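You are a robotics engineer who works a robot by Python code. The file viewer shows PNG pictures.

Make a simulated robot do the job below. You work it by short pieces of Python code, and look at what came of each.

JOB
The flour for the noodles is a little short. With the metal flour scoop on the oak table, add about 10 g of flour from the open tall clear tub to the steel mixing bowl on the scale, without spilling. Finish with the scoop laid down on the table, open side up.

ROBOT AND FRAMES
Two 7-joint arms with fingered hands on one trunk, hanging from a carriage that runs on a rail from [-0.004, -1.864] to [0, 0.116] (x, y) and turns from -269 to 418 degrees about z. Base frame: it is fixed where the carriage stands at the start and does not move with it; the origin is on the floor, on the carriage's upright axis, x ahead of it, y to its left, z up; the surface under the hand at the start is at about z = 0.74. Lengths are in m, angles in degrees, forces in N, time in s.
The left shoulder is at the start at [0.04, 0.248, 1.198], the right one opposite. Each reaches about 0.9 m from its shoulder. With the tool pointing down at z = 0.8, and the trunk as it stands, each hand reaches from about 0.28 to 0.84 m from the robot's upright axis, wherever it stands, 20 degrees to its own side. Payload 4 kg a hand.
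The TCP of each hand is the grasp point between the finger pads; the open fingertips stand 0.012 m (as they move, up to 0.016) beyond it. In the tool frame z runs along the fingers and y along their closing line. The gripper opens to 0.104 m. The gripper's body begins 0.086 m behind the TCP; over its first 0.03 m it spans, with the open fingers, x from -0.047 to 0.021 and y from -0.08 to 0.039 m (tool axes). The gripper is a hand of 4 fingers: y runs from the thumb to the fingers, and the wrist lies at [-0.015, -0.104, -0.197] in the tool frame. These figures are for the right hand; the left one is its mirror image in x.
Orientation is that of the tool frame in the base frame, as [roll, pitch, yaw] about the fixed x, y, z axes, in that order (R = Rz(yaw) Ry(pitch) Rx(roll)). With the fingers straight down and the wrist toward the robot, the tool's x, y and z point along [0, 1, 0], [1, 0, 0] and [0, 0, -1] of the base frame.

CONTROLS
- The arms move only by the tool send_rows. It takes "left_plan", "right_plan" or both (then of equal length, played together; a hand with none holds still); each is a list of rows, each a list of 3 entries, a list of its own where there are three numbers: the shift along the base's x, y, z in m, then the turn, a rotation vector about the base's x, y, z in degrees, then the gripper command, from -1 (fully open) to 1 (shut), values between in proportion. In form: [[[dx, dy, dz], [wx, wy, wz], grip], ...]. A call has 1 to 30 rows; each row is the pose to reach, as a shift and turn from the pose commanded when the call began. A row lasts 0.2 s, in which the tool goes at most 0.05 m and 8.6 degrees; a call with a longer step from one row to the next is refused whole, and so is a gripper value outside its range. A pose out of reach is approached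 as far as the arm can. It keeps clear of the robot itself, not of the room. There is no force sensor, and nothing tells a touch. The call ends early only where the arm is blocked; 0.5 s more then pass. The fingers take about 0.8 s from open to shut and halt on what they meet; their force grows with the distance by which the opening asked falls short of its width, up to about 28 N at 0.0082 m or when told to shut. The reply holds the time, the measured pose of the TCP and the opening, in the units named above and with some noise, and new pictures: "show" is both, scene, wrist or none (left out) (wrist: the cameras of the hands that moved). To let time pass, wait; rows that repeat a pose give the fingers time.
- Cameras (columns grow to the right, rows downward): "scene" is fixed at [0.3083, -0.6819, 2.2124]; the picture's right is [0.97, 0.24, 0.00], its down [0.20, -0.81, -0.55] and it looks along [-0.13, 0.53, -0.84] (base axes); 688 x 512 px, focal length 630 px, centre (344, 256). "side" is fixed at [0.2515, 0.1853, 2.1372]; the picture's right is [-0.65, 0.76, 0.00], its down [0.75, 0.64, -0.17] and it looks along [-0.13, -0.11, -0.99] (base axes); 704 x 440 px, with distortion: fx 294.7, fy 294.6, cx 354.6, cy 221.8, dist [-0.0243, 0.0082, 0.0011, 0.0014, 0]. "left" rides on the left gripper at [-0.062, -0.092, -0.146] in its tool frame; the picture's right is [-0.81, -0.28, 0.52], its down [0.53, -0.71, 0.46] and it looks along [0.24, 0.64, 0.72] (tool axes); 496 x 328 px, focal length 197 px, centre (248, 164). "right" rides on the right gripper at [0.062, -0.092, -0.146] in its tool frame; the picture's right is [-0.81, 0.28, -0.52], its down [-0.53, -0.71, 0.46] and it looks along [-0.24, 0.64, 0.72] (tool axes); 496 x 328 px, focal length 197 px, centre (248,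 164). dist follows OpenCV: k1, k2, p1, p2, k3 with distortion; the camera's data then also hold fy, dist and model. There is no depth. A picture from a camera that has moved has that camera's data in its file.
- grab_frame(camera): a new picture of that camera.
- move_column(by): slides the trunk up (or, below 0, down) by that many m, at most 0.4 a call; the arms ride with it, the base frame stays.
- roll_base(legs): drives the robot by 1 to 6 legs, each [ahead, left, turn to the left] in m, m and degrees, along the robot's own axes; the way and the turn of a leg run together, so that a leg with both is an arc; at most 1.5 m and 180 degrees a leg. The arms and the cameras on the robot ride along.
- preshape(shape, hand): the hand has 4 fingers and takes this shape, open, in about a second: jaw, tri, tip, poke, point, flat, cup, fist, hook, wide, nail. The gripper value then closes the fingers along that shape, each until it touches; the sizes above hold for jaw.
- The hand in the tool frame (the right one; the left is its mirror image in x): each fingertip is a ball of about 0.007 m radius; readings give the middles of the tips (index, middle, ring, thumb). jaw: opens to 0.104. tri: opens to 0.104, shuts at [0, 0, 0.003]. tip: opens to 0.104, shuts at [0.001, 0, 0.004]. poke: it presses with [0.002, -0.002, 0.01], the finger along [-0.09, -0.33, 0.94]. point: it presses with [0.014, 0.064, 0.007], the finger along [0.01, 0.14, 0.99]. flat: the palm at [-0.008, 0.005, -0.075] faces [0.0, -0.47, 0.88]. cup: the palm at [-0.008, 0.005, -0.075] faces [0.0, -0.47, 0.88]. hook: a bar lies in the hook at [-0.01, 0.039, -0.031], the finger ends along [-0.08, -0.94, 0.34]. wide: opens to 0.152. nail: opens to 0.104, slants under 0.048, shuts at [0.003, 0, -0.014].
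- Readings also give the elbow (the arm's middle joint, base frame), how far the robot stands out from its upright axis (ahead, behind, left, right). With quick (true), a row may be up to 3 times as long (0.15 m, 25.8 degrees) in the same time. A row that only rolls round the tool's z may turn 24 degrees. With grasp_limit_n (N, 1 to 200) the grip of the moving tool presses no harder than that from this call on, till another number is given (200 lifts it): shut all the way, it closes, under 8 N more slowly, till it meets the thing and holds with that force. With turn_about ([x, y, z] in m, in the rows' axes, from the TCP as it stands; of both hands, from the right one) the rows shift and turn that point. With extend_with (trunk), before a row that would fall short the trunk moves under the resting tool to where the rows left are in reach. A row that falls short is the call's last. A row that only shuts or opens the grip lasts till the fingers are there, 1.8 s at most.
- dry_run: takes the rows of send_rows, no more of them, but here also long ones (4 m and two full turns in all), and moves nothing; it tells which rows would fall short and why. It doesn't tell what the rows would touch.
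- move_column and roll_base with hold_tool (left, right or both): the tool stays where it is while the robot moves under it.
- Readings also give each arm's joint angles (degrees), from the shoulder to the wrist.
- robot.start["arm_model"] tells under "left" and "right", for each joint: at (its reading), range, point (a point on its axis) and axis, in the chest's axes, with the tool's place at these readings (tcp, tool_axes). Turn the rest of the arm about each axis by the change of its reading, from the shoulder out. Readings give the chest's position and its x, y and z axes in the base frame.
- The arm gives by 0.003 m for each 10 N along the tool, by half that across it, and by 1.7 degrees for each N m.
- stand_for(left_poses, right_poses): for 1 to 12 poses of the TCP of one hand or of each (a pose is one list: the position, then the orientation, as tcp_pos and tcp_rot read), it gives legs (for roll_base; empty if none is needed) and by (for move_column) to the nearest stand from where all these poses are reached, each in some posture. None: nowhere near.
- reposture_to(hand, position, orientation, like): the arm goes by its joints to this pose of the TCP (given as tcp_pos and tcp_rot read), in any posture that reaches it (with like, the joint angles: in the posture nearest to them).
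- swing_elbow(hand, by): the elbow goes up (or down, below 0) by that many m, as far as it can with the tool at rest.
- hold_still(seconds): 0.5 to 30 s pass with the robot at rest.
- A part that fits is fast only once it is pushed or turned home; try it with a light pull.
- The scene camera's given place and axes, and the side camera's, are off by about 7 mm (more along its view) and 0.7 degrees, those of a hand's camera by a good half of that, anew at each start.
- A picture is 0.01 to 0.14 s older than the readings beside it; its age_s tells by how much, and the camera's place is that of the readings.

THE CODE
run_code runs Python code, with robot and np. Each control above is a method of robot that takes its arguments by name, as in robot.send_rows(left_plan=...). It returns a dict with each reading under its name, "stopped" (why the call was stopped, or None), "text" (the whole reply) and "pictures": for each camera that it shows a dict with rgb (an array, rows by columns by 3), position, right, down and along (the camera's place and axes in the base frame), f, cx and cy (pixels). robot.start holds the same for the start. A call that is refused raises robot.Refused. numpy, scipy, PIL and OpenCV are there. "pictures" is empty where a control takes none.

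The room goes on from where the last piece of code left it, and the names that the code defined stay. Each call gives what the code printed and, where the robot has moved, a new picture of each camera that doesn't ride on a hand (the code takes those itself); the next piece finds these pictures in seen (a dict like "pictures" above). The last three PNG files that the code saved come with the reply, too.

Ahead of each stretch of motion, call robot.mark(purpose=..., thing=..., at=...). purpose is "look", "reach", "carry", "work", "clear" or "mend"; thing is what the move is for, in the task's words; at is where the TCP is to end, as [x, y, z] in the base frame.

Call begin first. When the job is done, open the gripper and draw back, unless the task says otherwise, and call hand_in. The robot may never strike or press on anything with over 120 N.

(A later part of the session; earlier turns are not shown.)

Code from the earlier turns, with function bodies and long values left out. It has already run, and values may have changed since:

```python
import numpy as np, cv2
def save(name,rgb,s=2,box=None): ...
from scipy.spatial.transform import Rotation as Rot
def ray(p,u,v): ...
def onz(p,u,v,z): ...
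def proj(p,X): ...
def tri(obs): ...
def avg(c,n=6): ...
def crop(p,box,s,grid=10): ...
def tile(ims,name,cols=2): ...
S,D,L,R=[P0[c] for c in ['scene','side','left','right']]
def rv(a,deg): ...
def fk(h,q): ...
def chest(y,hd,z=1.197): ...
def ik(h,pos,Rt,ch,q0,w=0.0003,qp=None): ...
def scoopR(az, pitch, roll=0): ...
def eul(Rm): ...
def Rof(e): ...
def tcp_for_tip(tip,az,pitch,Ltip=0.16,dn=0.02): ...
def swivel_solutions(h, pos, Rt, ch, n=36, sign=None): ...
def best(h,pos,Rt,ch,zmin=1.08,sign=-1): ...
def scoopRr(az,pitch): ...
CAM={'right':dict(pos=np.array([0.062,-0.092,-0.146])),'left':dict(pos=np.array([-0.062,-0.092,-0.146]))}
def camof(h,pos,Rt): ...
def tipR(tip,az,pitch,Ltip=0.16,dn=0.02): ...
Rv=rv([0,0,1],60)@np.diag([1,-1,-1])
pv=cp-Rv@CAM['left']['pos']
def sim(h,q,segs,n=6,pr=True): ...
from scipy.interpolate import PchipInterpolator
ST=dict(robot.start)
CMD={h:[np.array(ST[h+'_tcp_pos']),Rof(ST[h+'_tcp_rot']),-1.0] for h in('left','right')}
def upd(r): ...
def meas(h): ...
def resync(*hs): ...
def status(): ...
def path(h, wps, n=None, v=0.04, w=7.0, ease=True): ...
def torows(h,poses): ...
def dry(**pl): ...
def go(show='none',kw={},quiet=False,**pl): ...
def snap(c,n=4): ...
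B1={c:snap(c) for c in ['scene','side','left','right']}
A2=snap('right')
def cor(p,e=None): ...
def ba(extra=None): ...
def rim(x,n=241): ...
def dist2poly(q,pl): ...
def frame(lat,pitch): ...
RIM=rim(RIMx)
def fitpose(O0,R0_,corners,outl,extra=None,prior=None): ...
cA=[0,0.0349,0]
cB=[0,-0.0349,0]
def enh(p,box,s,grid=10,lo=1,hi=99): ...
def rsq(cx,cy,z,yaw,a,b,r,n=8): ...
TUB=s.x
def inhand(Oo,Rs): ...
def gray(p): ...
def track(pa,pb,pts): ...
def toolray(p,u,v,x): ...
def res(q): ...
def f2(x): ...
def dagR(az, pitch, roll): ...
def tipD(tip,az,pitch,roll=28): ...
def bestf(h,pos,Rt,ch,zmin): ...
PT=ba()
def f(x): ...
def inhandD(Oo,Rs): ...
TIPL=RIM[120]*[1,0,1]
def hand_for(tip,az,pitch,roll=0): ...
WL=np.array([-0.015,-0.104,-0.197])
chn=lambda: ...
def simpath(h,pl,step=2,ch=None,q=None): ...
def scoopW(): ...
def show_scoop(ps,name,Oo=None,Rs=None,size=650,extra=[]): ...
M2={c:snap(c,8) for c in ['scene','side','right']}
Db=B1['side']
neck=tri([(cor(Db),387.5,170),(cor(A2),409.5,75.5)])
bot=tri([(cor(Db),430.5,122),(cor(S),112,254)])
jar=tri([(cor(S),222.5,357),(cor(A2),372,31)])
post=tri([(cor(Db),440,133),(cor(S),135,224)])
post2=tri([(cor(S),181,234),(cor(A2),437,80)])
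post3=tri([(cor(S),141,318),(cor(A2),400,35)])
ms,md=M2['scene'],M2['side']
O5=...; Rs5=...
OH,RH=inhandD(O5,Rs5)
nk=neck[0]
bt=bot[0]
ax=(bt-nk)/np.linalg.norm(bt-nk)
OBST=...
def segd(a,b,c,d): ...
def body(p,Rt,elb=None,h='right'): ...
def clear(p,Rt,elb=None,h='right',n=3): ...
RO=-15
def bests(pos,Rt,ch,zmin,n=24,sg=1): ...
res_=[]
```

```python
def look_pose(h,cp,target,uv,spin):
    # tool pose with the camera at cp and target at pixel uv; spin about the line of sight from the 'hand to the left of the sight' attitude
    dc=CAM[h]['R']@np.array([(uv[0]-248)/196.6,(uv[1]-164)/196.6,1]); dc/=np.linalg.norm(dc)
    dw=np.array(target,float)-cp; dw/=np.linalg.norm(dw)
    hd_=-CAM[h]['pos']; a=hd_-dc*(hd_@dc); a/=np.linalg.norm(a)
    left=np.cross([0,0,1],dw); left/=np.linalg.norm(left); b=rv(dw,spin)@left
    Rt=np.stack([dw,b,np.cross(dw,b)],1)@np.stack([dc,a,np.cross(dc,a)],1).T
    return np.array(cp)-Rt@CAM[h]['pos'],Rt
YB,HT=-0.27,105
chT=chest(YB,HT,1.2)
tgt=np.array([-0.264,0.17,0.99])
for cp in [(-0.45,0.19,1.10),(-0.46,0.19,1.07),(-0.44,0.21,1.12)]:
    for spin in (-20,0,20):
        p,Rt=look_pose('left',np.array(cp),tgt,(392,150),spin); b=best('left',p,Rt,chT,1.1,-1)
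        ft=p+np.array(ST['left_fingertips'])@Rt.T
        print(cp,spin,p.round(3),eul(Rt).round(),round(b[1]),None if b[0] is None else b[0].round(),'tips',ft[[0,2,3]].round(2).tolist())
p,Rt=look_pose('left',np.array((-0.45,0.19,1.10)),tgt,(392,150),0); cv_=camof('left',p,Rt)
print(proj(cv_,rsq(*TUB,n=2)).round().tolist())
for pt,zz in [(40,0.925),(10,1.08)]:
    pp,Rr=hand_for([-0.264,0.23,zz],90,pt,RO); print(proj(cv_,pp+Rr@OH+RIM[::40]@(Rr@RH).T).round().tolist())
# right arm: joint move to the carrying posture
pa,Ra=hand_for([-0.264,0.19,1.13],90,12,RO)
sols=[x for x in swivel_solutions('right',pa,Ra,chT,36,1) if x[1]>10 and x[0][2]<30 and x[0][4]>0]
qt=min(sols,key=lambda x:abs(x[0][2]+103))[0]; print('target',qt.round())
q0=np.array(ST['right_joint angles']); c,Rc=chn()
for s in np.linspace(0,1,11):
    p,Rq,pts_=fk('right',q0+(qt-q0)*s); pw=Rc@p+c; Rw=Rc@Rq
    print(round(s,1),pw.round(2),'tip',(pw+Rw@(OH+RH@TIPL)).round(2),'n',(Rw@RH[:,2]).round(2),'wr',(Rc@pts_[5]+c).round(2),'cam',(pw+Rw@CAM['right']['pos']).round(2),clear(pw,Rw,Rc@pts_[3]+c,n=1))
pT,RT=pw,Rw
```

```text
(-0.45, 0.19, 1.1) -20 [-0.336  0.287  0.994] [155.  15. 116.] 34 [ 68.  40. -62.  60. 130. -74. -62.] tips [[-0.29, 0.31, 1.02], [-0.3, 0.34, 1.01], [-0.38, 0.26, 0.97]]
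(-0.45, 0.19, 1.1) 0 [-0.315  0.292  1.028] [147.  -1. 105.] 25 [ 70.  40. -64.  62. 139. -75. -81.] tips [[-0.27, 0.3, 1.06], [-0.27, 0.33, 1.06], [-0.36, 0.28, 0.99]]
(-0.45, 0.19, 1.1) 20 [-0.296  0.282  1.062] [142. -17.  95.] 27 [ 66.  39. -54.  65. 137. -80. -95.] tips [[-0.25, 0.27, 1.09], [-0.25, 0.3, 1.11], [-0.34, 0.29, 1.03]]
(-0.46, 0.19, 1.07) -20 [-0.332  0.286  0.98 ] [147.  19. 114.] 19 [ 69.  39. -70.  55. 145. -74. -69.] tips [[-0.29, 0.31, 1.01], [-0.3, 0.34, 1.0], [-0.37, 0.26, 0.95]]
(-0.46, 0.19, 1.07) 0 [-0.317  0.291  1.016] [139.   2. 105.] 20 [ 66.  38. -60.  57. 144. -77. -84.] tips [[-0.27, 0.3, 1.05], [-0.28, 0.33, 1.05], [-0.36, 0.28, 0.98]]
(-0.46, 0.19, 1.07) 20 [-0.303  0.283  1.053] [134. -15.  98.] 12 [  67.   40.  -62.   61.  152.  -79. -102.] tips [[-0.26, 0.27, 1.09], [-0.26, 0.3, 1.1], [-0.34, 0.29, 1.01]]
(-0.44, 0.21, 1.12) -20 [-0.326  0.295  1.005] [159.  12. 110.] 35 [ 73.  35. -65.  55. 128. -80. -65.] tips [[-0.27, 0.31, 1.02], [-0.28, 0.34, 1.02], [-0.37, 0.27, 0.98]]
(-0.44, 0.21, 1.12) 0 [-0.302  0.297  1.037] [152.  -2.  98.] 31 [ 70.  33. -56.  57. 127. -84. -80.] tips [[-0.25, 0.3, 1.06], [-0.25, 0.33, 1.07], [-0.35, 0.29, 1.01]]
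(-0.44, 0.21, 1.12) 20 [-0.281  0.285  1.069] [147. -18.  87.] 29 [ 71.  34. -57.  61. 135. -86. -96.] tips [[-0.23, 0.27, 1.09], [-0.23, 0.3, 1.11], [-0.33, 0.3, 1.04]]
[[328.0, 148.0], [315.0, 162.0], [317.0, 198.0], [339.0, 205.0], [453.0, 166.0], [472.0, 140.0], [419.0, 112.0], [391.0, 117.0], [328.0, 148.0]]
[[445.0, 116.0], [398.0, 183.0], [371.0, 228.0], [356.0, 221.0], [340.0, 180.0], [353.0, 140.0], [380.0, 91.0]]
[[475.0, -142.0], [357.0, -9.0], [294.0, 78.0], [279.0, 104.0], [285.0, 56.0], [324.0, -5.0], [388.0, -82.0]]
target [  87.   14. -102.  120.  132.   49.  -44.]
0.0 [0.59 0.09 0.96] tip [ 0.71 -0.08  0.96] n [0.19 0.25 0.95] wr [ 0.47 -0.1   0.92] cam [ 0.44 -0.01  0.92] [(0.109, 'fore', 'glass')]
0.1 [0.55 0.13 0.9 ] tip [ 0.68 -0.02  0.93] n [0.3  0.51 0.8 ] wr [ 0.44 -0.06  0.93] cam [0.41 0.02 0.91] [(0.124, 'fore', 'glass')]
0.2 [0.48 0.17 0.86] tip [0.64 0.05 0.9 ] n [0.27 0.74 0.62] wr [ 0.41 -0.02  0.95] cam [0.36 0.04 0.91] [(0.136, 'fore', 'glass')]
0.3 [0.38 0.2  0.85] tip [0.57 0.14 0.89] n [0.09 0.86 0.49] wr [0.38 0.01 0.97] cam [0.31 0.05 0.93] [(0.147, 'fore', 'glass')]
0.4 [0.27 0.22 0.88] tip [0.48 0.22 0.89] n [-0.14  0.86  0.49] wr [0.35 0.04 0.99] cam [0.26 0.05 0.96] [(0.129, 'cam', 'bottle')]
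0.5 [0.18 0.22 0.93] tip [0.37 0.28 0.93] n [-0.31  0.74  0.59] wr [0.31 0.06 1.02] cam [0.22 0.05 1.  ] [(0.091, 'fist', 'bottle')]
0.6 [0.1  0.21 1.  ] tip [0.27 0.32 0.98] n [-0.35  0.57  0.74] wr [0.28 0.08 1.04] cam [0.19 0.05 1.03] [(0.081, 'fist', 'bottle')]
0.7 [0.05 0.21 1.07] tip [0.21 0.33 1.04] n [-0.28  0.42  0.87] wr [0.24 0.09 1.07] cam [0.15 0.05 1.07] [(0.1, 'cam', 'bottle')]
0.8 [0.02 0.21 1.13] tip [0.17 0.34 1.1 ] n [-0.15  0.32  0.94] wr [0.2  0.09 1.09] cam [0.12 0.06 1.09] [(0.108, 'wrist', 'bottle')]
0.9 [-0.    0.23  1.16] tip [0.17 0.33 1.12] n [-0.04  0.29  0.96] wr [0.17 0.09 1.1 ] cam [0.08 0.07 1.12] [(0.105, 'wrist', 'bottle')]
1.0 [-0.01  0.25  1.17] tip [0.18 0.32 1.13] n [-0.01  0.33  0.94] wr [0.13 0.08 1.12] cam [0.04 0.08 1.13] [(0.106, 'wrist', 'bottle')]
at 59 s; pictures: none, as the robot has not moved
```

```python
def simjoint(q0,qt,ch,n=10):
    c,Rc=ch
    for s in np.linspace(0,1,n+1):
        p,Rq,pts_=fk('right',q0+(qt-q0)*s); pw=Rc@p+c; Rw=Rc@Rq
        print(round(s,1),pw.round(2),'tip',(pw+Rw@(OH+RH@TIPL)).round(2),'n',(Rw@RH[:,2]).round(2),'wr',(Rc@pts_[5]+c).round(2),'cam',(pw+Rw@CAM['right']['pos']).round(2),clear(pw,Rw,Rc@pts_[3]+c,n=1))
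    return pw,Rw
qm=np.array([80,45,-96,120,-55,-25,128.])
c,Rc=chn(); p,Rq,pts_=fk('right',qm); pm_,Rm_=Rc@p+c,Rc@Rq; print(pm_,eul(Rm_@RH),'elb',Rc@pts_[3]+c)
pl=path('right',[(pm_,Rm_,1)],v=0.04,w=6); qe=simpath('right',pl)
pT,RT=simjoint(qe,qt,chn())
r=dry(right=pl)
```

```text
[0.23   0.2812 1.0987] [-27.9698  -1.2994  24.3438] elb [ 0.5374 -0.1993  1.1526]
1 [ 34.  74. -76. 118. -73. -65. 132.] 0.0 26 elb [ 0.52 -0.4   1.11] wr [ 0.46 -0.1   0.93] cam [ 0.42 -0.01  0.92]
3 [ 37.  73. -76. 123. -74. -56. 129.] 0.0 21 elb [ 0.52 -0.39  1.1 ] wr [ 0.43 -0.08  0.96] cam [ 0.38 -0.    0.95]
5 [ 41.  70. -76. 126. -72. -46. 126.] 0.0 18 elb [ 0.52 -0.37  1.1 ] wr [ 0.41 -0.05  0.99] cam [0.35 0.01 0.98]
7 [ 47.  64. -75. 128. -66. -36. 121.] 0.0 16 elb [ 0.53 -0.34  1.09] wr [ 0.39 -0.02  1.02] cam [0.31 0.03 1.01]
9 [ 54.  57. -77. 126. -57. -27. 116.] 0.0 18 elb [ 0.53 -0.29  1.09] wr [0.36 0.02 1.06] cam [0.28 0.06 1.04]
11 [ 63.  48. -80. 122. -49. -21. 112.] 0.0 22 elb [ 0.53 -0.23  1.1 ] wr [0.34 0.06 1.09] cam [0.25 0.09 1.07]
13 [ 66.  45. -81. 120. -46. -18. 112.] 0.0 24 elb [ 0.53 -0.21  1.1 ] wr [0.33 0.08 1.1 ] cam [0.24 0.1  1.08]
0.0 [0.23 0.28 1.1 ] tip [0.43 0.3  1.12] n [-0.21  0.42  0.88] wr [0.33 0.08 1.1 ] cam [0.24 0.1  1.08] [(0.159, 'cam', 'bottle')]
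0.1 [0.18 0.27 1.08] tip [0.38 0.32 1.11] n [-0.31  0.46  0.83] wr [0.31 0.09 1.1 ] cam [0.22 0.09 1.08] [(0.143, 'cam', 'bottle')]
0.2 [0.13 0.25 1.07] tip [0.31 0.33 1.1 ] n [-0.41  0.44  0.8 ] wr [0.29 0.09 1.11] cam [0.2  0.08 1.08] [(0.134, 'cam', 'bottle')]
0.3 [0.08 0.22 1.08] tip [0.25 0.34 1.1 ] n [-0.46  0.37  0.81] wr [0.27 0.1  1.11] cam [0.18 0.06 1.09] [(0.13, 'cam', 'bottle')]
0.4 [0.05 0.2  1.1 ] tip [0.19 0.34 1.11] n [-0.45  0.28  0.85] wr [0.25 0.1  1.11] cam [0.16 0.06 1.1 ] [(0.13, 'cam', 'bottle')]
0.5 [0.02 0.18 1.13] tip [0.15 0.33 1.13] n [-0.38  0.21  0.9 ] wr [0.22 0.1  1.12] cam [0.15 0.05 1.1 ] [(0.133, 'cam', 'bottle')]
0.6 [-0.    0.17  1.15] tip [0.13 0.33 1.15] n [-0.27  0.16  0.95] wr [0.2  0.1  1.12] cam [0.13 0.05 1.11] [(0.135, 'wrist', 'bottle')]
0.7 [-0.01  0.18  1.18] tip [0.12 0.33 1.16] n [-0.16  0.16  0.97] wr [0.18 0.1  1.12] cam [0.1  0.05 1.12] [(0.126, 'wrist', 'bottle')]
0.8 [-0.02  0.2   1.19] tip [0.13 0.33 1.16] n [-0.07  0.18  0.98] wr [0.17 0.09 1.12] cam [0.08 0.06 1.13] [(0.119, 'wrist', 'bottle')]
0.9 [-0.02  0.22  1.19] tip [0.15 0.33 1.15] n [-0.01  0.24  0.97] wr [0.15 0.09 1.12] cam [0.06 0.07 1.13] [(0.112, 'wrist', 'bottle')]
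1.0 [-0.01  0.25  1.17] tip [0.18 0.32 1.13] n [-0.01  0.33  0.94] wr [0.13 0.08 1.12] cam [0.04 0.08 1.13] [(0.106, 'wrist', 'bottle')]
every row is in reach
right fingertips at the last pose, as now bent (base frame): [[0.245, 0.225, 1.122], [0.263, 0.225, 1.125], [0.28, 0.229, 1.128], [0.185, 0.245, 1.157]]
at 59 s; pictures: scene, side
```

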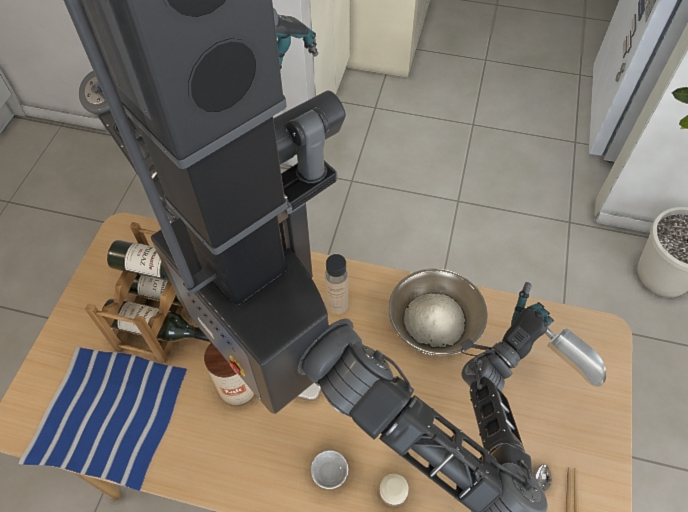

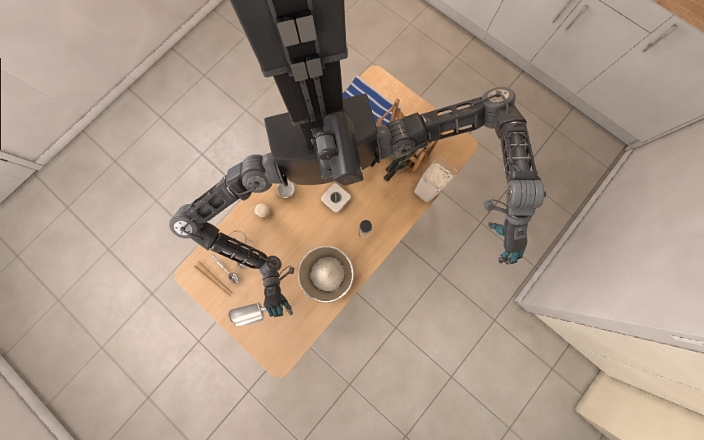

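```python
robot.mark(purpose='carry',thing='metal flour scoop',at=list(map(float,pa)))
r=go(right=pl); assert not r['stopped']
r=robot.reposture_to(hand='right',position=list(map(float,pT)),orientation=list(map(float,eul(RT))),like=list(map(float,qt))); upd(r); print(r['stopped']); CMD['right'][0]=pT; CMD['right'][1]=RT; status()
print(ST['right_fingertips'])
N0={c:snap(c,4) for c in ['scene','side','left']}
assert not r['stopped'] and ST['right_joint angles'][5]>0
hd0=ST['robot x, y, heading'][2]; dy=YB-ST['chest position'][1]
r=robot.roll_base(legs=[[dy*np.sin(np.radians(hd0)),dy*np.cos(np.radians(hd0)),0],[0,0,HT-hd0]]); upd(r); resync('left','right'); status()
N1={c:snap(c,4) for c in ['scene','side','left','right']}
show_scoop([N1['side']],'a.png')
save('hands.png',np.vstack([N1['left']['rgb'],N1['right']['rgb']]),2)
```

```text
t 62.2 stopped None base [-0.0054, -0.1725, 55.4] chest [-0.0008, -0.1759, 1.1997]
left [-0.1052  0.4585  1.219 ] [-179.9, 0.0, 145.5] w 0.1036 q [13.7, 101.6, 14.1, 109.7, 96.9, -77.4, 22.6] elb [-0.4349, 0.1901, 1.2769] err [-0.0002 -0.0002  0.    ] [0. 0. 0.]
right [0.2301 0.2814 1.1006] [117.6, 3.6, -157.5] w 0.0002 q [65.3, 44.8, -80.3, 120.4, -44.5, -17.8, 110.2] elb [0.5286, -0.2117, 1.0983] err [0.0001 0.0002 0.0019] [-0.   0.4  0. ]
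Traceback (most recent call last):
  File "code59", line 4, in <module>
    r=robot.reposture_to(hand='right',position=list(map(float,pT)),orientation=list(map(float,eul(RT))),like=list(map(float,qt))); upd(r); print(r['stopped']); CMD['right'][0]=pT; CMD['right'][1]=RT; status()
Refused: it found no way there; nothing moved
at 62 s; pictures: scene, side
```

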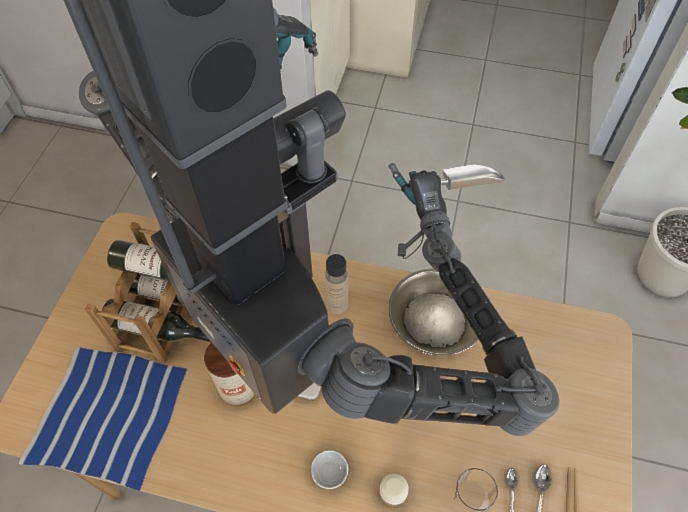

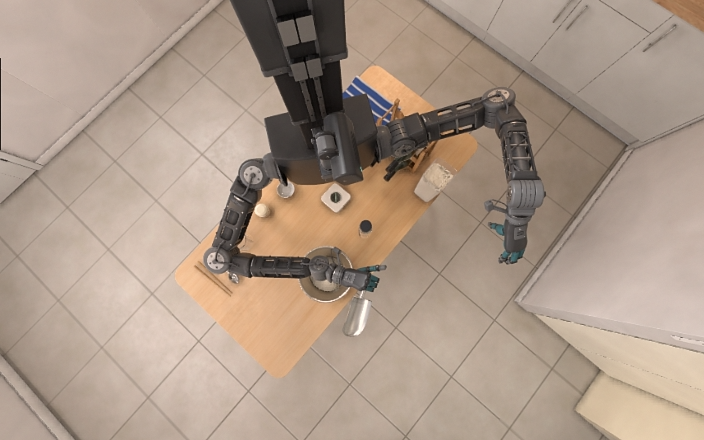

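```python
print(pT,eul(RT),qt)
r=dry(right=path('right',[(pT,RT,1)],v=0.04,w=6))
q0=np.array(ST['right_joint angles'])
qt2=np.array([76,28,-94,112,128,30,-52.])
pT2,RT2=simjoint(q0,qt2,chn()); print(eul(RT2@RH))
```

```text
[-0.0085  0.2526  1.1658] [ 105.3075   -9.8424 -142.0926] [  87.2609   14.3591 -101.9117  120.3842  131.5966   48.6633  -44.042 ]
every row is in reach
right fingertips at the last pose, as now bent (base frame): [[0.026, 0.201, 1.178], [0.043, 0.206, 1.174], [0.059, 0.213, 1.174], [-0.023, 0.205, 1.231]]
0.0 [0.23 0.28 1.1 ] tip [0.43 0.3  1.12] n [-0.21  0.42  0.88] wr [0.33 0.08 1.1 ] cam [0.24 0.1  1.08] [(0.16, 'cam', 'bottle')]
0.1 [0.21 0.28 1.08] tip [0.4  0.31 1.1 ] n [-0.28  0.48  0.83] wr [0.32 0.09 1.1 ] cam [0.23 0.09 1.08] [(0.149, 'cam', 'bottle')]
0.2 [0.18 0.27 1.06] tip [0.37 0.33 1.09] n [-0.36  0.5   0.79] wr [0.31 0.09 1.1 ] cam [0.22 0.09 1.07] [(0.141, 'cam', 'bottle')]
0.3 [0.15 0.26 1.06] tip [0.34 0.34 1.09] n [-0.41  0.47  0.78] wr [0.3 0.1 1.1] cam [0.22 0.08 1.07] [(0.135, 'cam', 'bottle')]
0.4 [0.13 0.25 1.06] tip [0.31 0.35 1.09] n [-0.42  0.42  0.8 ] wr [0.3  0.1  1.09] cam [0.21 0.08 1.07] [(0.13, 'cam', 'bottle')]
0.5 [0.11 0.25 1.07] tip [0.29 0.35 1.09] n [-0.4   0.37  0.84] wr [0.29 0.11 1.09] cam [0.2  0.08 1.07] [(0.127, 'cam', 'bottle')]
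0.6 [0.1  0.25 1.09] tip [0.27 0.36 1.1 ] n [-0.35  0.32  0.88] wr [0.28 0.11 1.09] cam [0.19 0.09 1.08] [(0.124, 'cam', 'bottle')]
0.7 [0.1  0.26 1.11] tip [0.28 0.36 1.11] n [-0.28  0.3   0.91] wr [0.27 0.12 1.09] cam [0.18 0.1  1.08] [(0.122, 'cam', 'bottle')]
0.8 [0.1  0.28 1.12] tip [0.29 0.36 1.11] n [-0.21  0.3   0.93] wr [0.26 0.12 1.09] cam [0.17 0.11 1.08] [(0.12, 'cam', 'bottle')]
0.9 [0.12 0.3  1.11] tip [0.31 0.36 1.11] n [-0.15  0.33  0.93] wr [0.25 0.13 1.09] cam [0.16 0.12 1.08] [(0.118, 'cam', 'bottle')]
1.0 [0.13 0.32 1.1 ] tip [0.33 0.36 1.1 ] n [-0.12  0.4   0.91] wr [0.24 0.13 1.09] cam [0.15 0.14 1.08] [(0.116, 'cam', 'bottle')]
[-24.2425   5.581   28.8869]
at 62 s; pictures: scene, side
```

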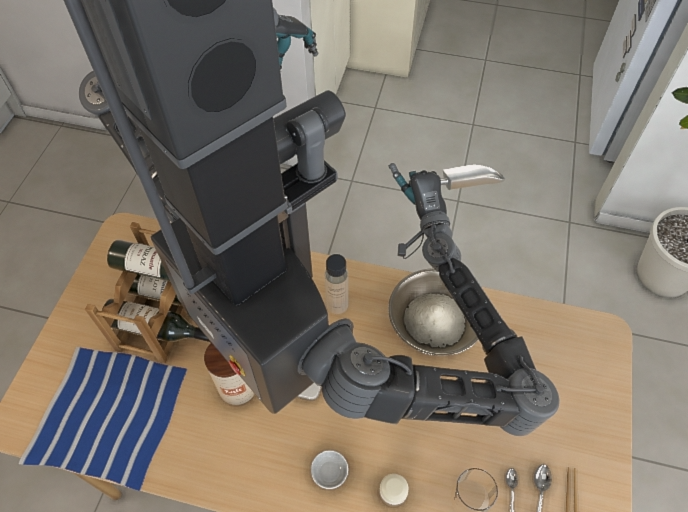

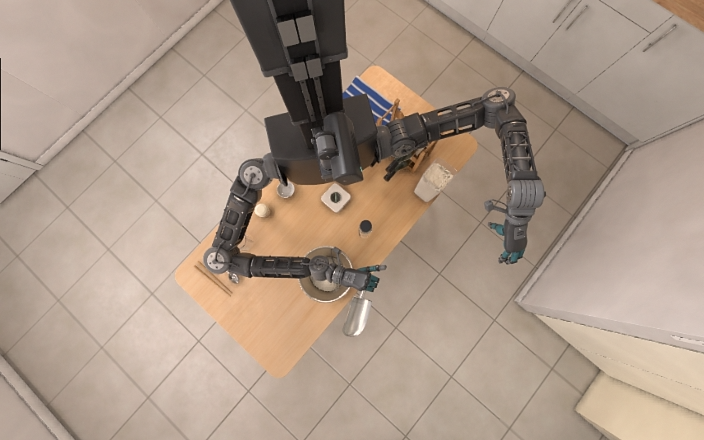

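```python
robot.mark(purpose='carry',thing='metal flour scoop',at=list(map(float,pa)))
try:
    r=robot.reposture_to(hand='right',position=list(map(float,pT2)),orientation=list(map(float,eul(RT2))),like=list(map(float,qt2))); upd(r); print(r['stopped']); CMD['right'][0]=pT2; CMD['right'][1]=RT2; status()
    print(ST['right_fingertips'])
    N0={c:snap(c,4) for c in ['scene','side','left']}
    show_scoop([N0['scene'],N0['side']],'a.png')
except robot.Refused as e: print('refused',e)
```

```text
refused it found no way there; nothing moved
at 62 s; pictures: scene, side
```

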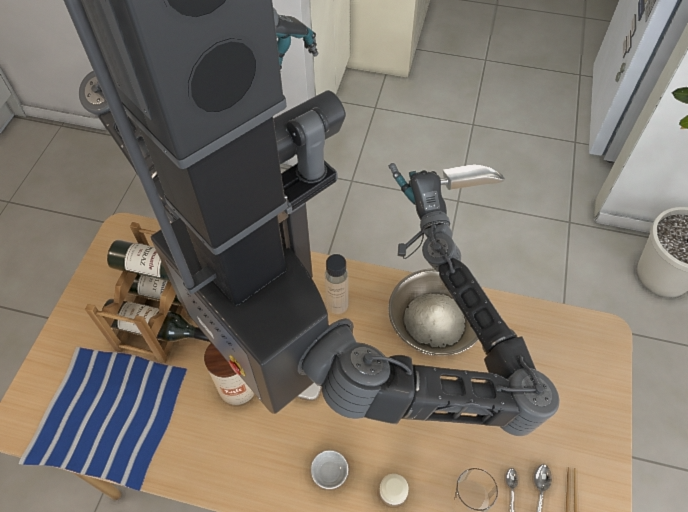

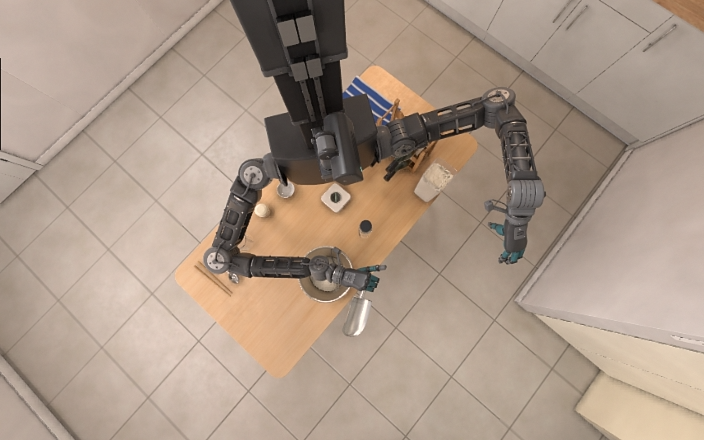

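```python
def dip(q0,qt):
    c,Rc=chn(); zs=[(Rc@fk('right',q0+(qt-q0)*s)[0]+c)[2] for s in np.linspace(0,1,21)]; return round(min(zs[0],zs[-1])-min(zs),3),round(zs[-1],3)
cands=[[88,28,-96,112,120,25,-44.],[84,34,-90,114,110,20,-38.],[90,30,-96,108,100,30,-25.],[75,44,-82,120,130,16,-62.]]
for qc in cands: print(qc,dip(q0,np.array(qc)))
c,Rc=chn()
for qc in cands:
    p,Rq,pts_=fk('right',np.array(qc)); pw,Rw=Rc@p+c,Rc@Rq; print(pw,eul(Rw@RH))
    try:
        r=robot.reposture_to(hand='right',position=list(map(float,pw)),orientation=list(map(float,eul(Rw))),like=list(map(float,qc))); upd(r); print(r['stopped']); CMD['right'][0]=pw; CMD['right'][1]=Rw; status(); print(ST['right_fingertips']); break
    except robot.Refused as e: print('refused',e)
```

```text
[88, 28, -96, 112, 120, 25, -44.0] (np.float64(0.027), np.float64(1.169))
[84, 34, -90, 114, 110, 20, -38.0] (np.float64(0.022), np.float64(1.188))
[90, 30, -96, 108, 100, 30, -25.0] (np.float64(0.024), np.float64(1.214))
[75, 44, -82, 120, 130, 16, -62.0] (np.float64(0.026), np.float64(1.166))
[0.1168 0.3175 1.1691] [-22.3854  -5.874   35.3372]
refused it found no way there; nothing moved
[0.1493 0.3037 1.1885] [-20.3266  -8.0137  35.4832]
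refused it found no way there; nothing moved
[0.1517 0.3266 1.2145] [-13.4806  -9.0089  34.6147]
refused it found no way there; nothing moved
[0.2183 0.2845 1.1658] [-24.0793  -6.8819  27.537 ]
refused it found no way there; nothing moved
at 62 s; pictures: scene, side
```

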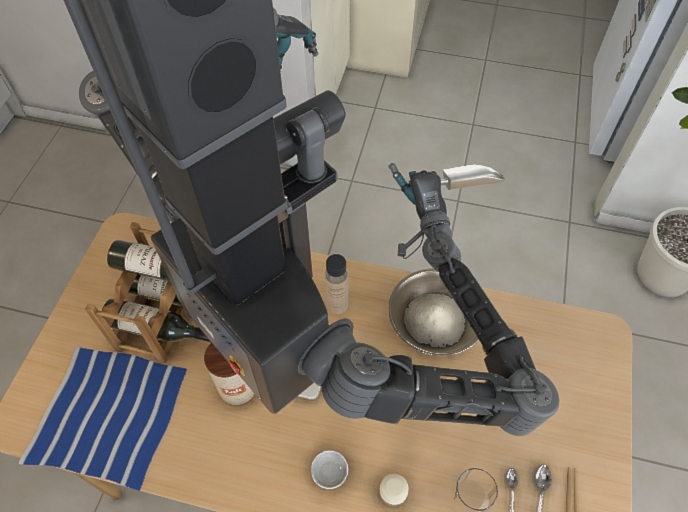

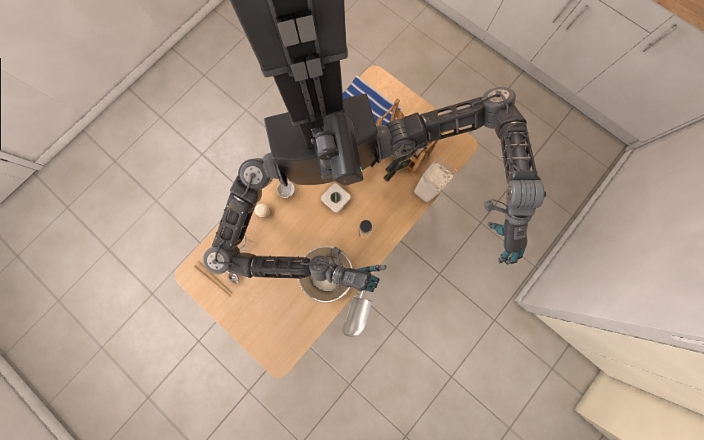

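```python
def jointrows(h,qs,ns,ch=None):
    c,Rc=ch or chn(); qs=np.array(qs,float); T=np.r_[0,np.cumsum(ns)]
    Q=PchipInterpolator(T,qs)(np.arange(1,T[-1]+1))
    p0,R0_,_=fk(h,qs[0]); dp=CMD[h][0]-(Rc@p0+c); dR=CMD[h][1]@(Rc@R0_).T
    out=[]
    for q in Q:
        p,Rq,_=fk(h,q); out.append((Rc@p+c+dp,dR@Rc@Rq,CMD[h][2]))
    return out
def steps(h,pl):
    a=[tuple(CMD[h])]+pl
    return max(np.linalg.norm(x[0]-y[0]) for x,y in zip(a[:-1],a[1:])),max(np.degrees(Rot.from_matrix(x[1]@y[1].T).magnitude()) for x,y in zip(a[:-1],a[1:]))
qs=[q0,[68,36,-82,120,-30,24,97],[75,26,-90,120,35,32,38],qt]
pl=jointrows('right',qs,[7,6,8]); print(steps('right',pl)); qe=simpath('right',pl,1)
print([ (p+Rm@(OH+RH@TIPL)).round(2).tolist() for p,Rm,_ in pl[::3]])
r=dry(right=pl)
```

```text
(np.float64(0.03879938105416868), np.float64(9.13737333601342))
0 [ 65.  44. -80. 120. -45.  -9. 111.] 0.0 24 elb [ 0.53 -0.21  1.1 ] wr [0.32 0.08 1.1 ] cam [0.23 0.09 1.08]
1 [ 65.  42. -80. 120. -46.  -1. 111.] 0.0 24 elb [ 0.52 -0.2   1.1 ] wr [0.32 0.09 1.1 ] cam [0.23 0.08 1.08]
2 [ 65.  41. -80. 120. -45.   6. 110.] 0.0 24 elb [ 0.52 -0.19  1.09] wr [0.31 0.09 1.1 ] cam [0.22 0.07 1.08]
3 [ 65.  40. -79. 120. -44.  13. 109.] 0.0 24 elb [ 0.52 -0.19  1.09] wr [0.3  0.09 1.11] cam [0.22 0.06 1.08]
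4 [ 64.  38. -78. 120. -43.  19. 108.] 0.0 24 elb [ 0.51 -0.18  1.09] wr [0.29 0.09 1.11] cam [0.21 0.05 1.08]
5 [ 63.  37. -77. 120. -42.  23. 107.] 0.0 24 elb [ 0.51 -0.17  1.08] wr [0.28 0.1  1.11] cam [0.21 0.05 1.08]
6 [ 62.  35. -76. 120. -41.  27. 105.] 0.0 24 elb [ 0.5  -0.17  1.07] wr [0.27 0.1  1.11] cam [0.2  0.04 1.08]
7 [ 61.  33. -75. 120. -39.  30. 103.] 0.0 24 elb [ 0.5  -0.16  1.07] wr [0.26 0.1  1.12] cam [0.2  0.04 1.09]
8 [ 58.  31. -73. 120. -37.  32. 101.] 0.0 24 elb [ 0.49 -0.15  1.05] wr [0.25 0.1  1.12] cam [0.19 0.04 1.09]
9 [ 55.  28. -70. 120. -35.  33.  98.] 0.0 24 elb [ 0.47 -0.15  1.03] wr [0.24 0.1  1.12] cam [0.18 0.04 1.1 ]
10 [ 51.  25. -67. 120. -32.  34.  95.] 0.0 24 elb [ 0.46 -0.14  1.02] wr [0.23 0.1  1.12] cam [0.16 0.04 1.1 ]
11 [ 48.  22. -65. 120. -31.  33.  93.] 0.0 24 elb [ 0.44 -0.14  1.  ] wr [0.21 0.1  1.12] cam [0.15 0.04 1.11]
12 [ 44.  19. -63. 120. -30.  31.  91.] 0.0 24 elb [ 0.42 -0.14  0.98] wr [0.2  0.1  1.12] cam [0.14 0.04 1.11]
13 [ 42.  16. -62. 120. -29.  29.  90.] 0.0 24 elb [ 0.41 -0.14  0.97] wr [0.19 0.1  1.12] cam [0.12 0.04 1.12]
14 [ 39.  14. -61. 120. -29.  25.  89.] 0.0 24 elb [ 0.39 -0.14  0.96] wr [0.18 0.1  1.12] cam [0.11 0.04 1.12]
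15 [ 37.  12. -60. 120. -30.  21.  87.] 0.0 24 elb [ 0.38 -0.14  0.95] wr [0.17 0.1  1.12] cam [0.1  0.04 1.13]
16 [ 36.  10. -60. 120. -31.  15.  86.] 0.0 24 elb [ 0.37 -0.14  0.95] wr [0.16 0.1  1.12] cam [0.08 0.05 1.13]
17 [ 35.   9. -61. 120. -32.   8.  86.] 0.0 24 elb [ 0.36 -0.13  0.94] wr [0.15 0.09 1.12] cam [0.07 0.05 1.13]
18 [ 36.   9. -62. 120. -33.  -0.  85.] 0.0 24 elb [ 0.36 -0.13  0.95] wr [0.15 0.09 1.12] cam [0.06 0.06 1.13]
19 [ 39.  10. -66. 120. -32. -10.  84.] 0.0 24 elb [ 0.37 -0.12  0.96] wr [0.14 0.09 1.12] cam [0.05 0.07 1.13]
20 [ 44.  11. -70. 120. -28. -21.  81.] 0.0 24 elb [ 0.39 -0.11  0.97] wr [0.13 0.09 1.11] cam [0.04 0.08 1.13]
[[0.39, 0.32, 1.12], [0.27, 0.33, 1.1], [0.18, 0.32, 1.11], [0.11, 0.3, 1.15], [0.08, 0.3, 1.19], [0.1, 0.31, 1.2], [0.14, 0.33, 1.17]]
every row is in reach
right fingertips at the last pose, as now bent (base frame): [[0.027, 0.202, 1.177], [0.044, 0.207, 1.173], [0.06, 0.215, 1.173], [-0.023, 0.206, 1.229]]
at 62 s; pictures: scene, side
```

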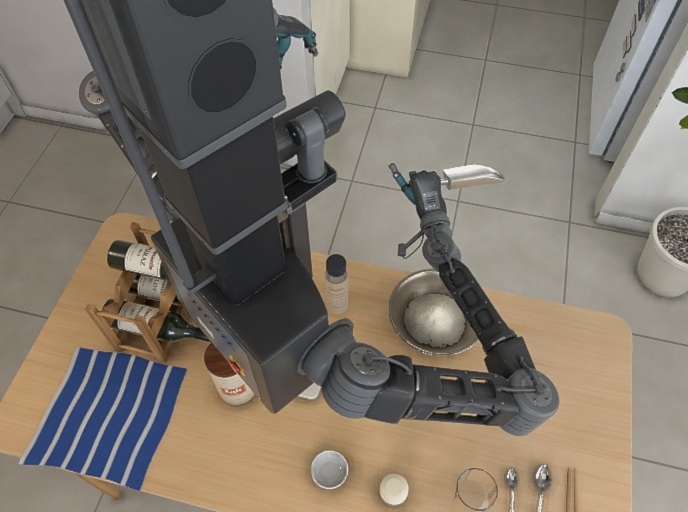

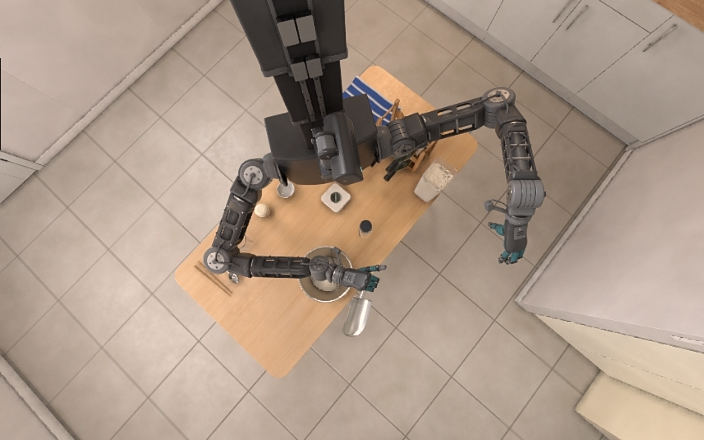

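```python
plx=jointrows('right',[q0,[66,36,-80,120,-44,16,110]],[6]); qe=simpath('right',plx,3)
px,Rx,_=plx[-1]
sols=[x for x in swivel_solutions('right',px,Rx,chn(),72,1) if x[0][2]<30 and 1.05<x[2][2]<1.35 and x[1]>5]
for q,m,e in sorted(sols,key=lambda x:x[2][2]): print(q.round(),round(m),e.round(2))
def path_from(start,wps,**k):
    sv_=CMD['right']; CMD['right']=list(start); pl=path('right',wps,**k); CMD['right']=sv_; return pl
qs_=min(sols,key=lambda x:abs(x[2][2]-1.26))[0]
pl2=path_from((px,Rx,1),[(pT,RT,1)],v=0.04,w=6); qe2=simpath('right',pl2,2,q=qs_)
print('dig')
wp=[hand_for([-0.264,yy,zz],90,pt,RO)+(1,) for yy,zz,pt in [(0.19,1.0,48),(0.225,0.925,42),(0.23,0.96,29),(0.23,1.04,10),(0.22,1.11,-8)]]
qe3=simpath('right',path_from((pa,Ra,1),wp,v=0.02,w=4),4,ch=chT,q=qe2)
```

```text
2 [ 65.  40. -80. 120. -46.  -0. 111.] 0.0 24 elb [ 0.52 -0.19  1.09] wr [0.3  0.09 1.11] cam [0.21 0.08 1.08]
5 [ 66.  36. -80. 120. -44.  16. 110.] 0.0 24 elb [ 0.51 -0.17  1.09] wr [0.27 0.1  1.11] cam [0.2  0.05 1.08]
[ 57.  34. -71. 120. -61.  22. 123.] 24 [ 0.49 -0.17  1.05]
[ 62.  35. -76. 120. -52.  18. 116.] 24 [ 0.5  -0.17  1.08]
[ 68.  36. -82. 120. -39.  15. 106.] 24 [ 0.51 -0.16  1.1 ]
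[ 73.  36. -87. 120. -23.  13.  92.] 24 [ 0.52 -0.16  1.12]
[ 79.  36. -93. 120.  -2.  12.  73.] 24 [ 0.52 -0.15  1.14]
[ 84.  36. -98. 120.  19.  13.  54.] 24 [ 0.52 -0.15  1.17]
[  90.   35. -104.  120.   37.   15.   39.] 24 [ 0.52 -0.14  1.19]
[  95.   34. -109.  120.   50.   18.   28.] 24 [ 0.52 -0.14  1.21]
[ 100.   32. -114.  120.   59.   21.   21.] 24 [ 0.51 -0.13  1.24]
[ 105.   30. -119.  120.   67.   25.   16.] 24 [ 0.51 -0.13  1.26]
[ 109.   28. -123.  120.   72.   29.   13.] 24 [ 0.5  -0.12  1.28]
[ 113.   25. -127.  120.   77.   33.   11.] 20 [ 0.49 -0.11  1.3 ]
[ 117.   23. -131.  120.   81.   37.   10.] 16 [ 0.47 -0.11  1.32]
[ 120.   20. -134.  120.   84.   41.    9.] 13 [ 0.46 -0.1   1.34]
1 [  96.   31. -110.  121.   80.   21.    2.] 0.0 23 elb [ 0.51 -0.13  1.22] wr [0.25 0.09 1.11] cam [0.17 0.06 1.09]
3 [  94.   26. -108.  122.  110.   30.  -25.] 0.0 22 elb [ 0.49 -0.1   1.21] wr [0.21 0.09 1.11] cam [0.12 0.06 1.1 ]
5 [  92.   19. -106.  122.  126.   43.  -37.] 0.0 22 elb [ 0.47 -0.07  1.2 ] wr [0.16 0.08 1.11] cam [0.07 0.07 1.12]
7 [  90.   14. -104.  120.  132.   51.  -41.] 0.0 24 elb [ 0.45 -0.05  1.19] wr [0.13 0.08 1.12] cam [0.04 0.08 1.13]
dig
3 [  89.   14. -103.  120.  133.   50.  -39.] 0.0 24 elb [0.2  0.16 1.19] wr [-0.11  0.    1.12] cam [-0.17 -0.07  1.13]
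7 [  85.   16. -101.  119.  137.   49.  -31.] 0.0 25 elb [0.2  0.16 1.17] wr [-0.11  0.01  1.11] cam [-0.17 -0.05  1.15]
11 [ 81.  17. -98. 117. 142.  48. -23.] 0.0 22 elb [0.21 0.15 1.14] wr [-0.11  0.03  1.1 ] cam [-0.17 -0.03  1.15]
15 [  73.   17. -103.  109.  124.   45.  -14.] 0.0 35 elb [0.22 0.14 1.1 ] wr [-0.11  0.05  1.02] cam [-0.17 -0.01  1.07]
19 [  73.   16. -106.  108.  115.   47.  -19.] 0.0 36 elb [0.21 0.14 1.1 ] wr [-0.11  0.04  1.  ] cam [-0.17 -0.02  1.04]
23 [  77.   15. -108.  110.  111.   48.  -29.] 0.0 34 elb [0.21 0.15 1.12] wr [-0.11  0.04  1.01] cam [-0.17 -0.03  1.03]
27 [  81.   15. -110.  110.  107.   47.  -37.] 0.0 34 elb [0.2  0.15 1.14] wr [-0.11  0.04  1.03] cam [-0.17 -0.03  1.02]
31 [  83.   15. -111.  110.  105.   47.  -41.] 0.0 34 elb [0.2  0.15 1.15] wr [-0.11  0.04  1.03] cam [-0.17 -0.03  1.02]
32 [  83.   15. -111.  110.  105.   47.  -41.] 0.0 34 elb [0.2  0.15 1.15] wr [-0.11  0.05  1.03] cam [-0.17 -0.03  1.02]
at 62 s; pictures: none, as the robot has not moved
```

```python
robot.mark(purpose='carry',thing='metal flour scoop',at=list(map(float,pa)))
r=go(right=plx); assert not r['stopped']
r=robot.swing_elbow(hand='right',by=0.16); upd(r); print(r['stopped']); status(); print(ST['right_fingertips'])
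pl2=path('right',[(pT,RT,1)],v=0.04,w=6); simpath('right',pl2)
```

```text
t 63.9 stopped None base [-0.0054, -0.1725, 55.4] chest [-0.0022, -0.1753, 1.1995]
left [-0.1052  0.4585  1.2189] [-179.9, 0.0, 145.5] w 0.1036 q [13.8, 101.4, 13.9, 109.8, 96.8, -77.4, 22.7] elb [-0.4349, 0.1901, 1.2769] err [-0.0002 -0.0002 -0.0001] [0. 0. 0.]
right [0.0783 0.191  1.0734] [128.7, 5.6, -118.3] w 0.0002 q [65.7, 36.2, -79.4, 120.0, -45.3, 17.0, 111.2] elb [0.5077, -0.1654, 1.0874] err [ 0.0014 -0.0018  0.0015] [-0.2 -0.1  0.2]
None
t 66.4 stopped None base [-0.0053, -0.1725, 55.4] chest [-0.0011, -0.1746, 1.1993]
left [-0.104   0.4597  1.219 ] [-179.9, 0.0, 145.5] w 0.1036 q [13.7, 101.7, 14.1, 109.6, 97.0, -77.4, 22.6] elb [-0.438, 0.191, 1.2753] err [0.001 0.001 0.   ] [0. 0. 0.]
right [0.0788 0.1908 1.0742] [128.5, 5.6, -118.6] w 0.0002 q [102.2, 32.1, -115.8, 120.0, 61.4, 22.6, 20.4] elb [0.51, -0.1331, 1.2481] err [ 0.0019 -0.002   0.0023] [-0.2  0.  -0.1]
[[0.0069, -0.0057, -0.062], [-0.0101, -0.009, -0.0676], [-0.0273, -0.0072, -0.0722], [0.0523, 0.0475, -0.0423]]
1 [  89.   33. -104.  121.   73.   15.    6.] 0.0 23 elb [ 0.51 -0.13  1.19] wr [0.25 0.09 1.11] cam [0.17 0.06 1.09]
3 [  89.   27. -104.  122.  111.   26.  -28.] 0.0 22 elb [ 0.5  -0.1   1.19] wr [0.21 0.09 1.11] cam [0.12 0.06 1.1 ]
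5 [  88.   20. -103.  122.  126.   40.  -40.] 0.0 22 elb [ 0.47 -0.07  1.18] wr [0.16 0.08 1.11] cam [0.07 0.07 1.12]
7 [  87.   15. -101.  121.  132.   48.  -45.] 0.0 23 elb [ 0.45 -0.05  1.17] wr [0.13 0.08 1.12] cam [0.04 0.08 1.13]
at 66 s; pictures: scene, side
```

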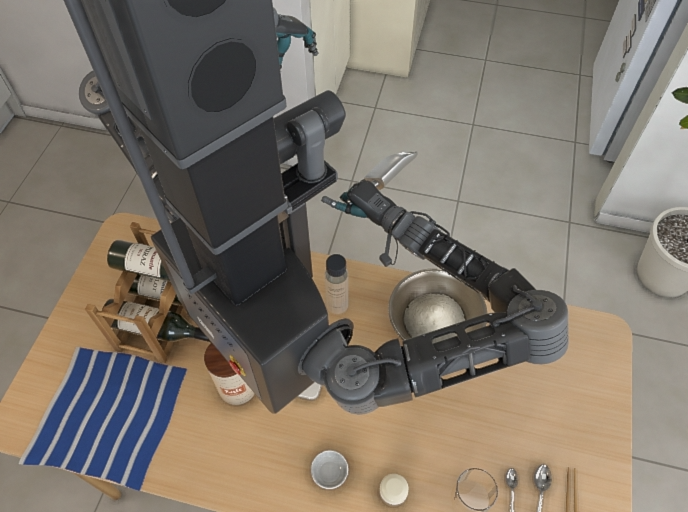

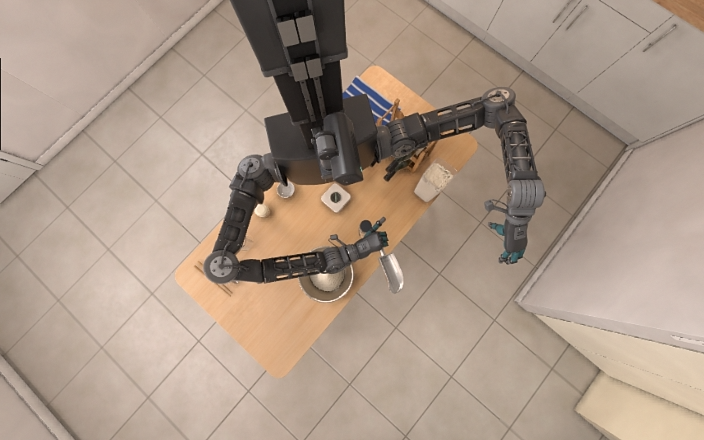

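```python
q0=np.array(ST['right_joint angles'])
pl2=jointrows('right',[q0,[98,23,-111,120,95,42,-10],[90,14,-104,120,132,51,-41]],[5,5]); pl2[-1]=(pT,RT,1.0); print(steps('right',pl2)); qe=simpath('right',pl2)
assert qe[5]>30
r=go(right=pl2); assert not r['stopped'] and ST['right_joint angles'][5]>0
N0={c:snap(c,4) for c in ['scene','side','left']}
hd0=ST['robot x, y, heading'][2]; dy=YB-ST['chest position'][1]
r=robot.roll_base(legs=[[dy*np.sin(np.radians(hd0)),dy*np.cos(np.radians(hd0)),0],[0,0,HT-hd0]]); upd(r); resync('left','right'); status(); print(ST['right_fingertips'])
N1={c:snap(c,4) for c in ['scene','side','left','right']}
show_scoop([N1['side'],N1['left']],'a.png',extra=[(rsq(*TUB),(0,0,255))])
save('hands.png',np.vstack([N1['left']['rgb'],N1['right']['rgb']]),2)
```

```text
(np.float64(0.0287151109216577), np.float64(5.89220886664866))
1 [  93.   31. -107.  120.   67.   26.   12.] 0.0 24 elb [ 0.51 -0.12  1.21] wr [0.25 0.1  1.11] cam [0.17 0.06 1.09]
3 [ 84.  28. -98. 120.  77.  27.  -1.] 0.0 24 elb [ 0.5  -0.11  1.16] wr [0.22 0.1  1.11] cam [0.14 0.06 1.1 ]
5 [ 77.  24. -93. 120.  94.  28. -21.] 0.0 24 elb [ 0.48 -0.1   1.13] wr [0.19 0.1  1.11] cam [0.1  0.07 1.11]
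7 [ 76.  20. -94. 120. 114.  35. -38.] 0.0 24 elb [ 0.47 -0.08  1.12] wr [0.16 0.1  1.11] cam [0.07 0.08 1.12]
9 [ 79.  16. -96. 121. 132.  43. -51.] 0.0 23 elb [ 0.45 -0.06  1.14] wr [0.13 0.08 1.12] cam [0.04 0.08 1.13]
t 68.8 stopped None base [-0.0053, -0.1725, 55.4] chest [-0.0, -0.1752, 1.1971]
left [-0.1036  0.4592  1.219 ] [-179.9, 0.0, 145.5] w 0.1036 q [13.5, 102.0, 14.2, 109.5, 97.3, -77.3, 22.5] elb [-0.4356, 0.1897, 1.2791] err [0.0014 0.0005 0.    ] [0. 0. 0.]
right [-0.0078  0.2515  1.1663] [105.3, -9.9, -142.3] w 0.0002 q [73.8, 16.1, -91.5, 120.9, 132.8, 39.7, -56.6] elb [0.4544, -0.0655, 1.1087] err [ 0.0007 -0.0011  0.0005] [-0.   0.1 -0.2]
t 72.2 stopped None base [0.0, -0.2681, 105.3] chest [-0.0, -0.2691, 1.1976]
left [-0.5518  0.0609  1.2198] [180.0, 0.0, -164.7] w 0.1036 q [13.3, 102.1, 14.3, 109.5, 97.4, -77.1, 22.6] elb [-0.5589, -0.3681, 1.2823] err [0. 0. 0.] [0. 0. 0.]
right [-0.3321 -0.0004  1.1664] [105.2, -9.8, -92.2] w 0.0002 q [73.8, 16.1, -91.5, 120.9, 132.7, 39.6, -56.5] elb [0.2044, 0.1483, 1.108] err [0. 0. 0.] [0. 0. 0.]
[[0.0076, -0.0072, -0.0619], [-0.0101, -0.009, -0.0676], [-0.0274, -0.0062, -0.0743], [0.0523, 0.0475, -0.0423]]
at 72 s; pictures: scene, side, a.png, hands.png
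```

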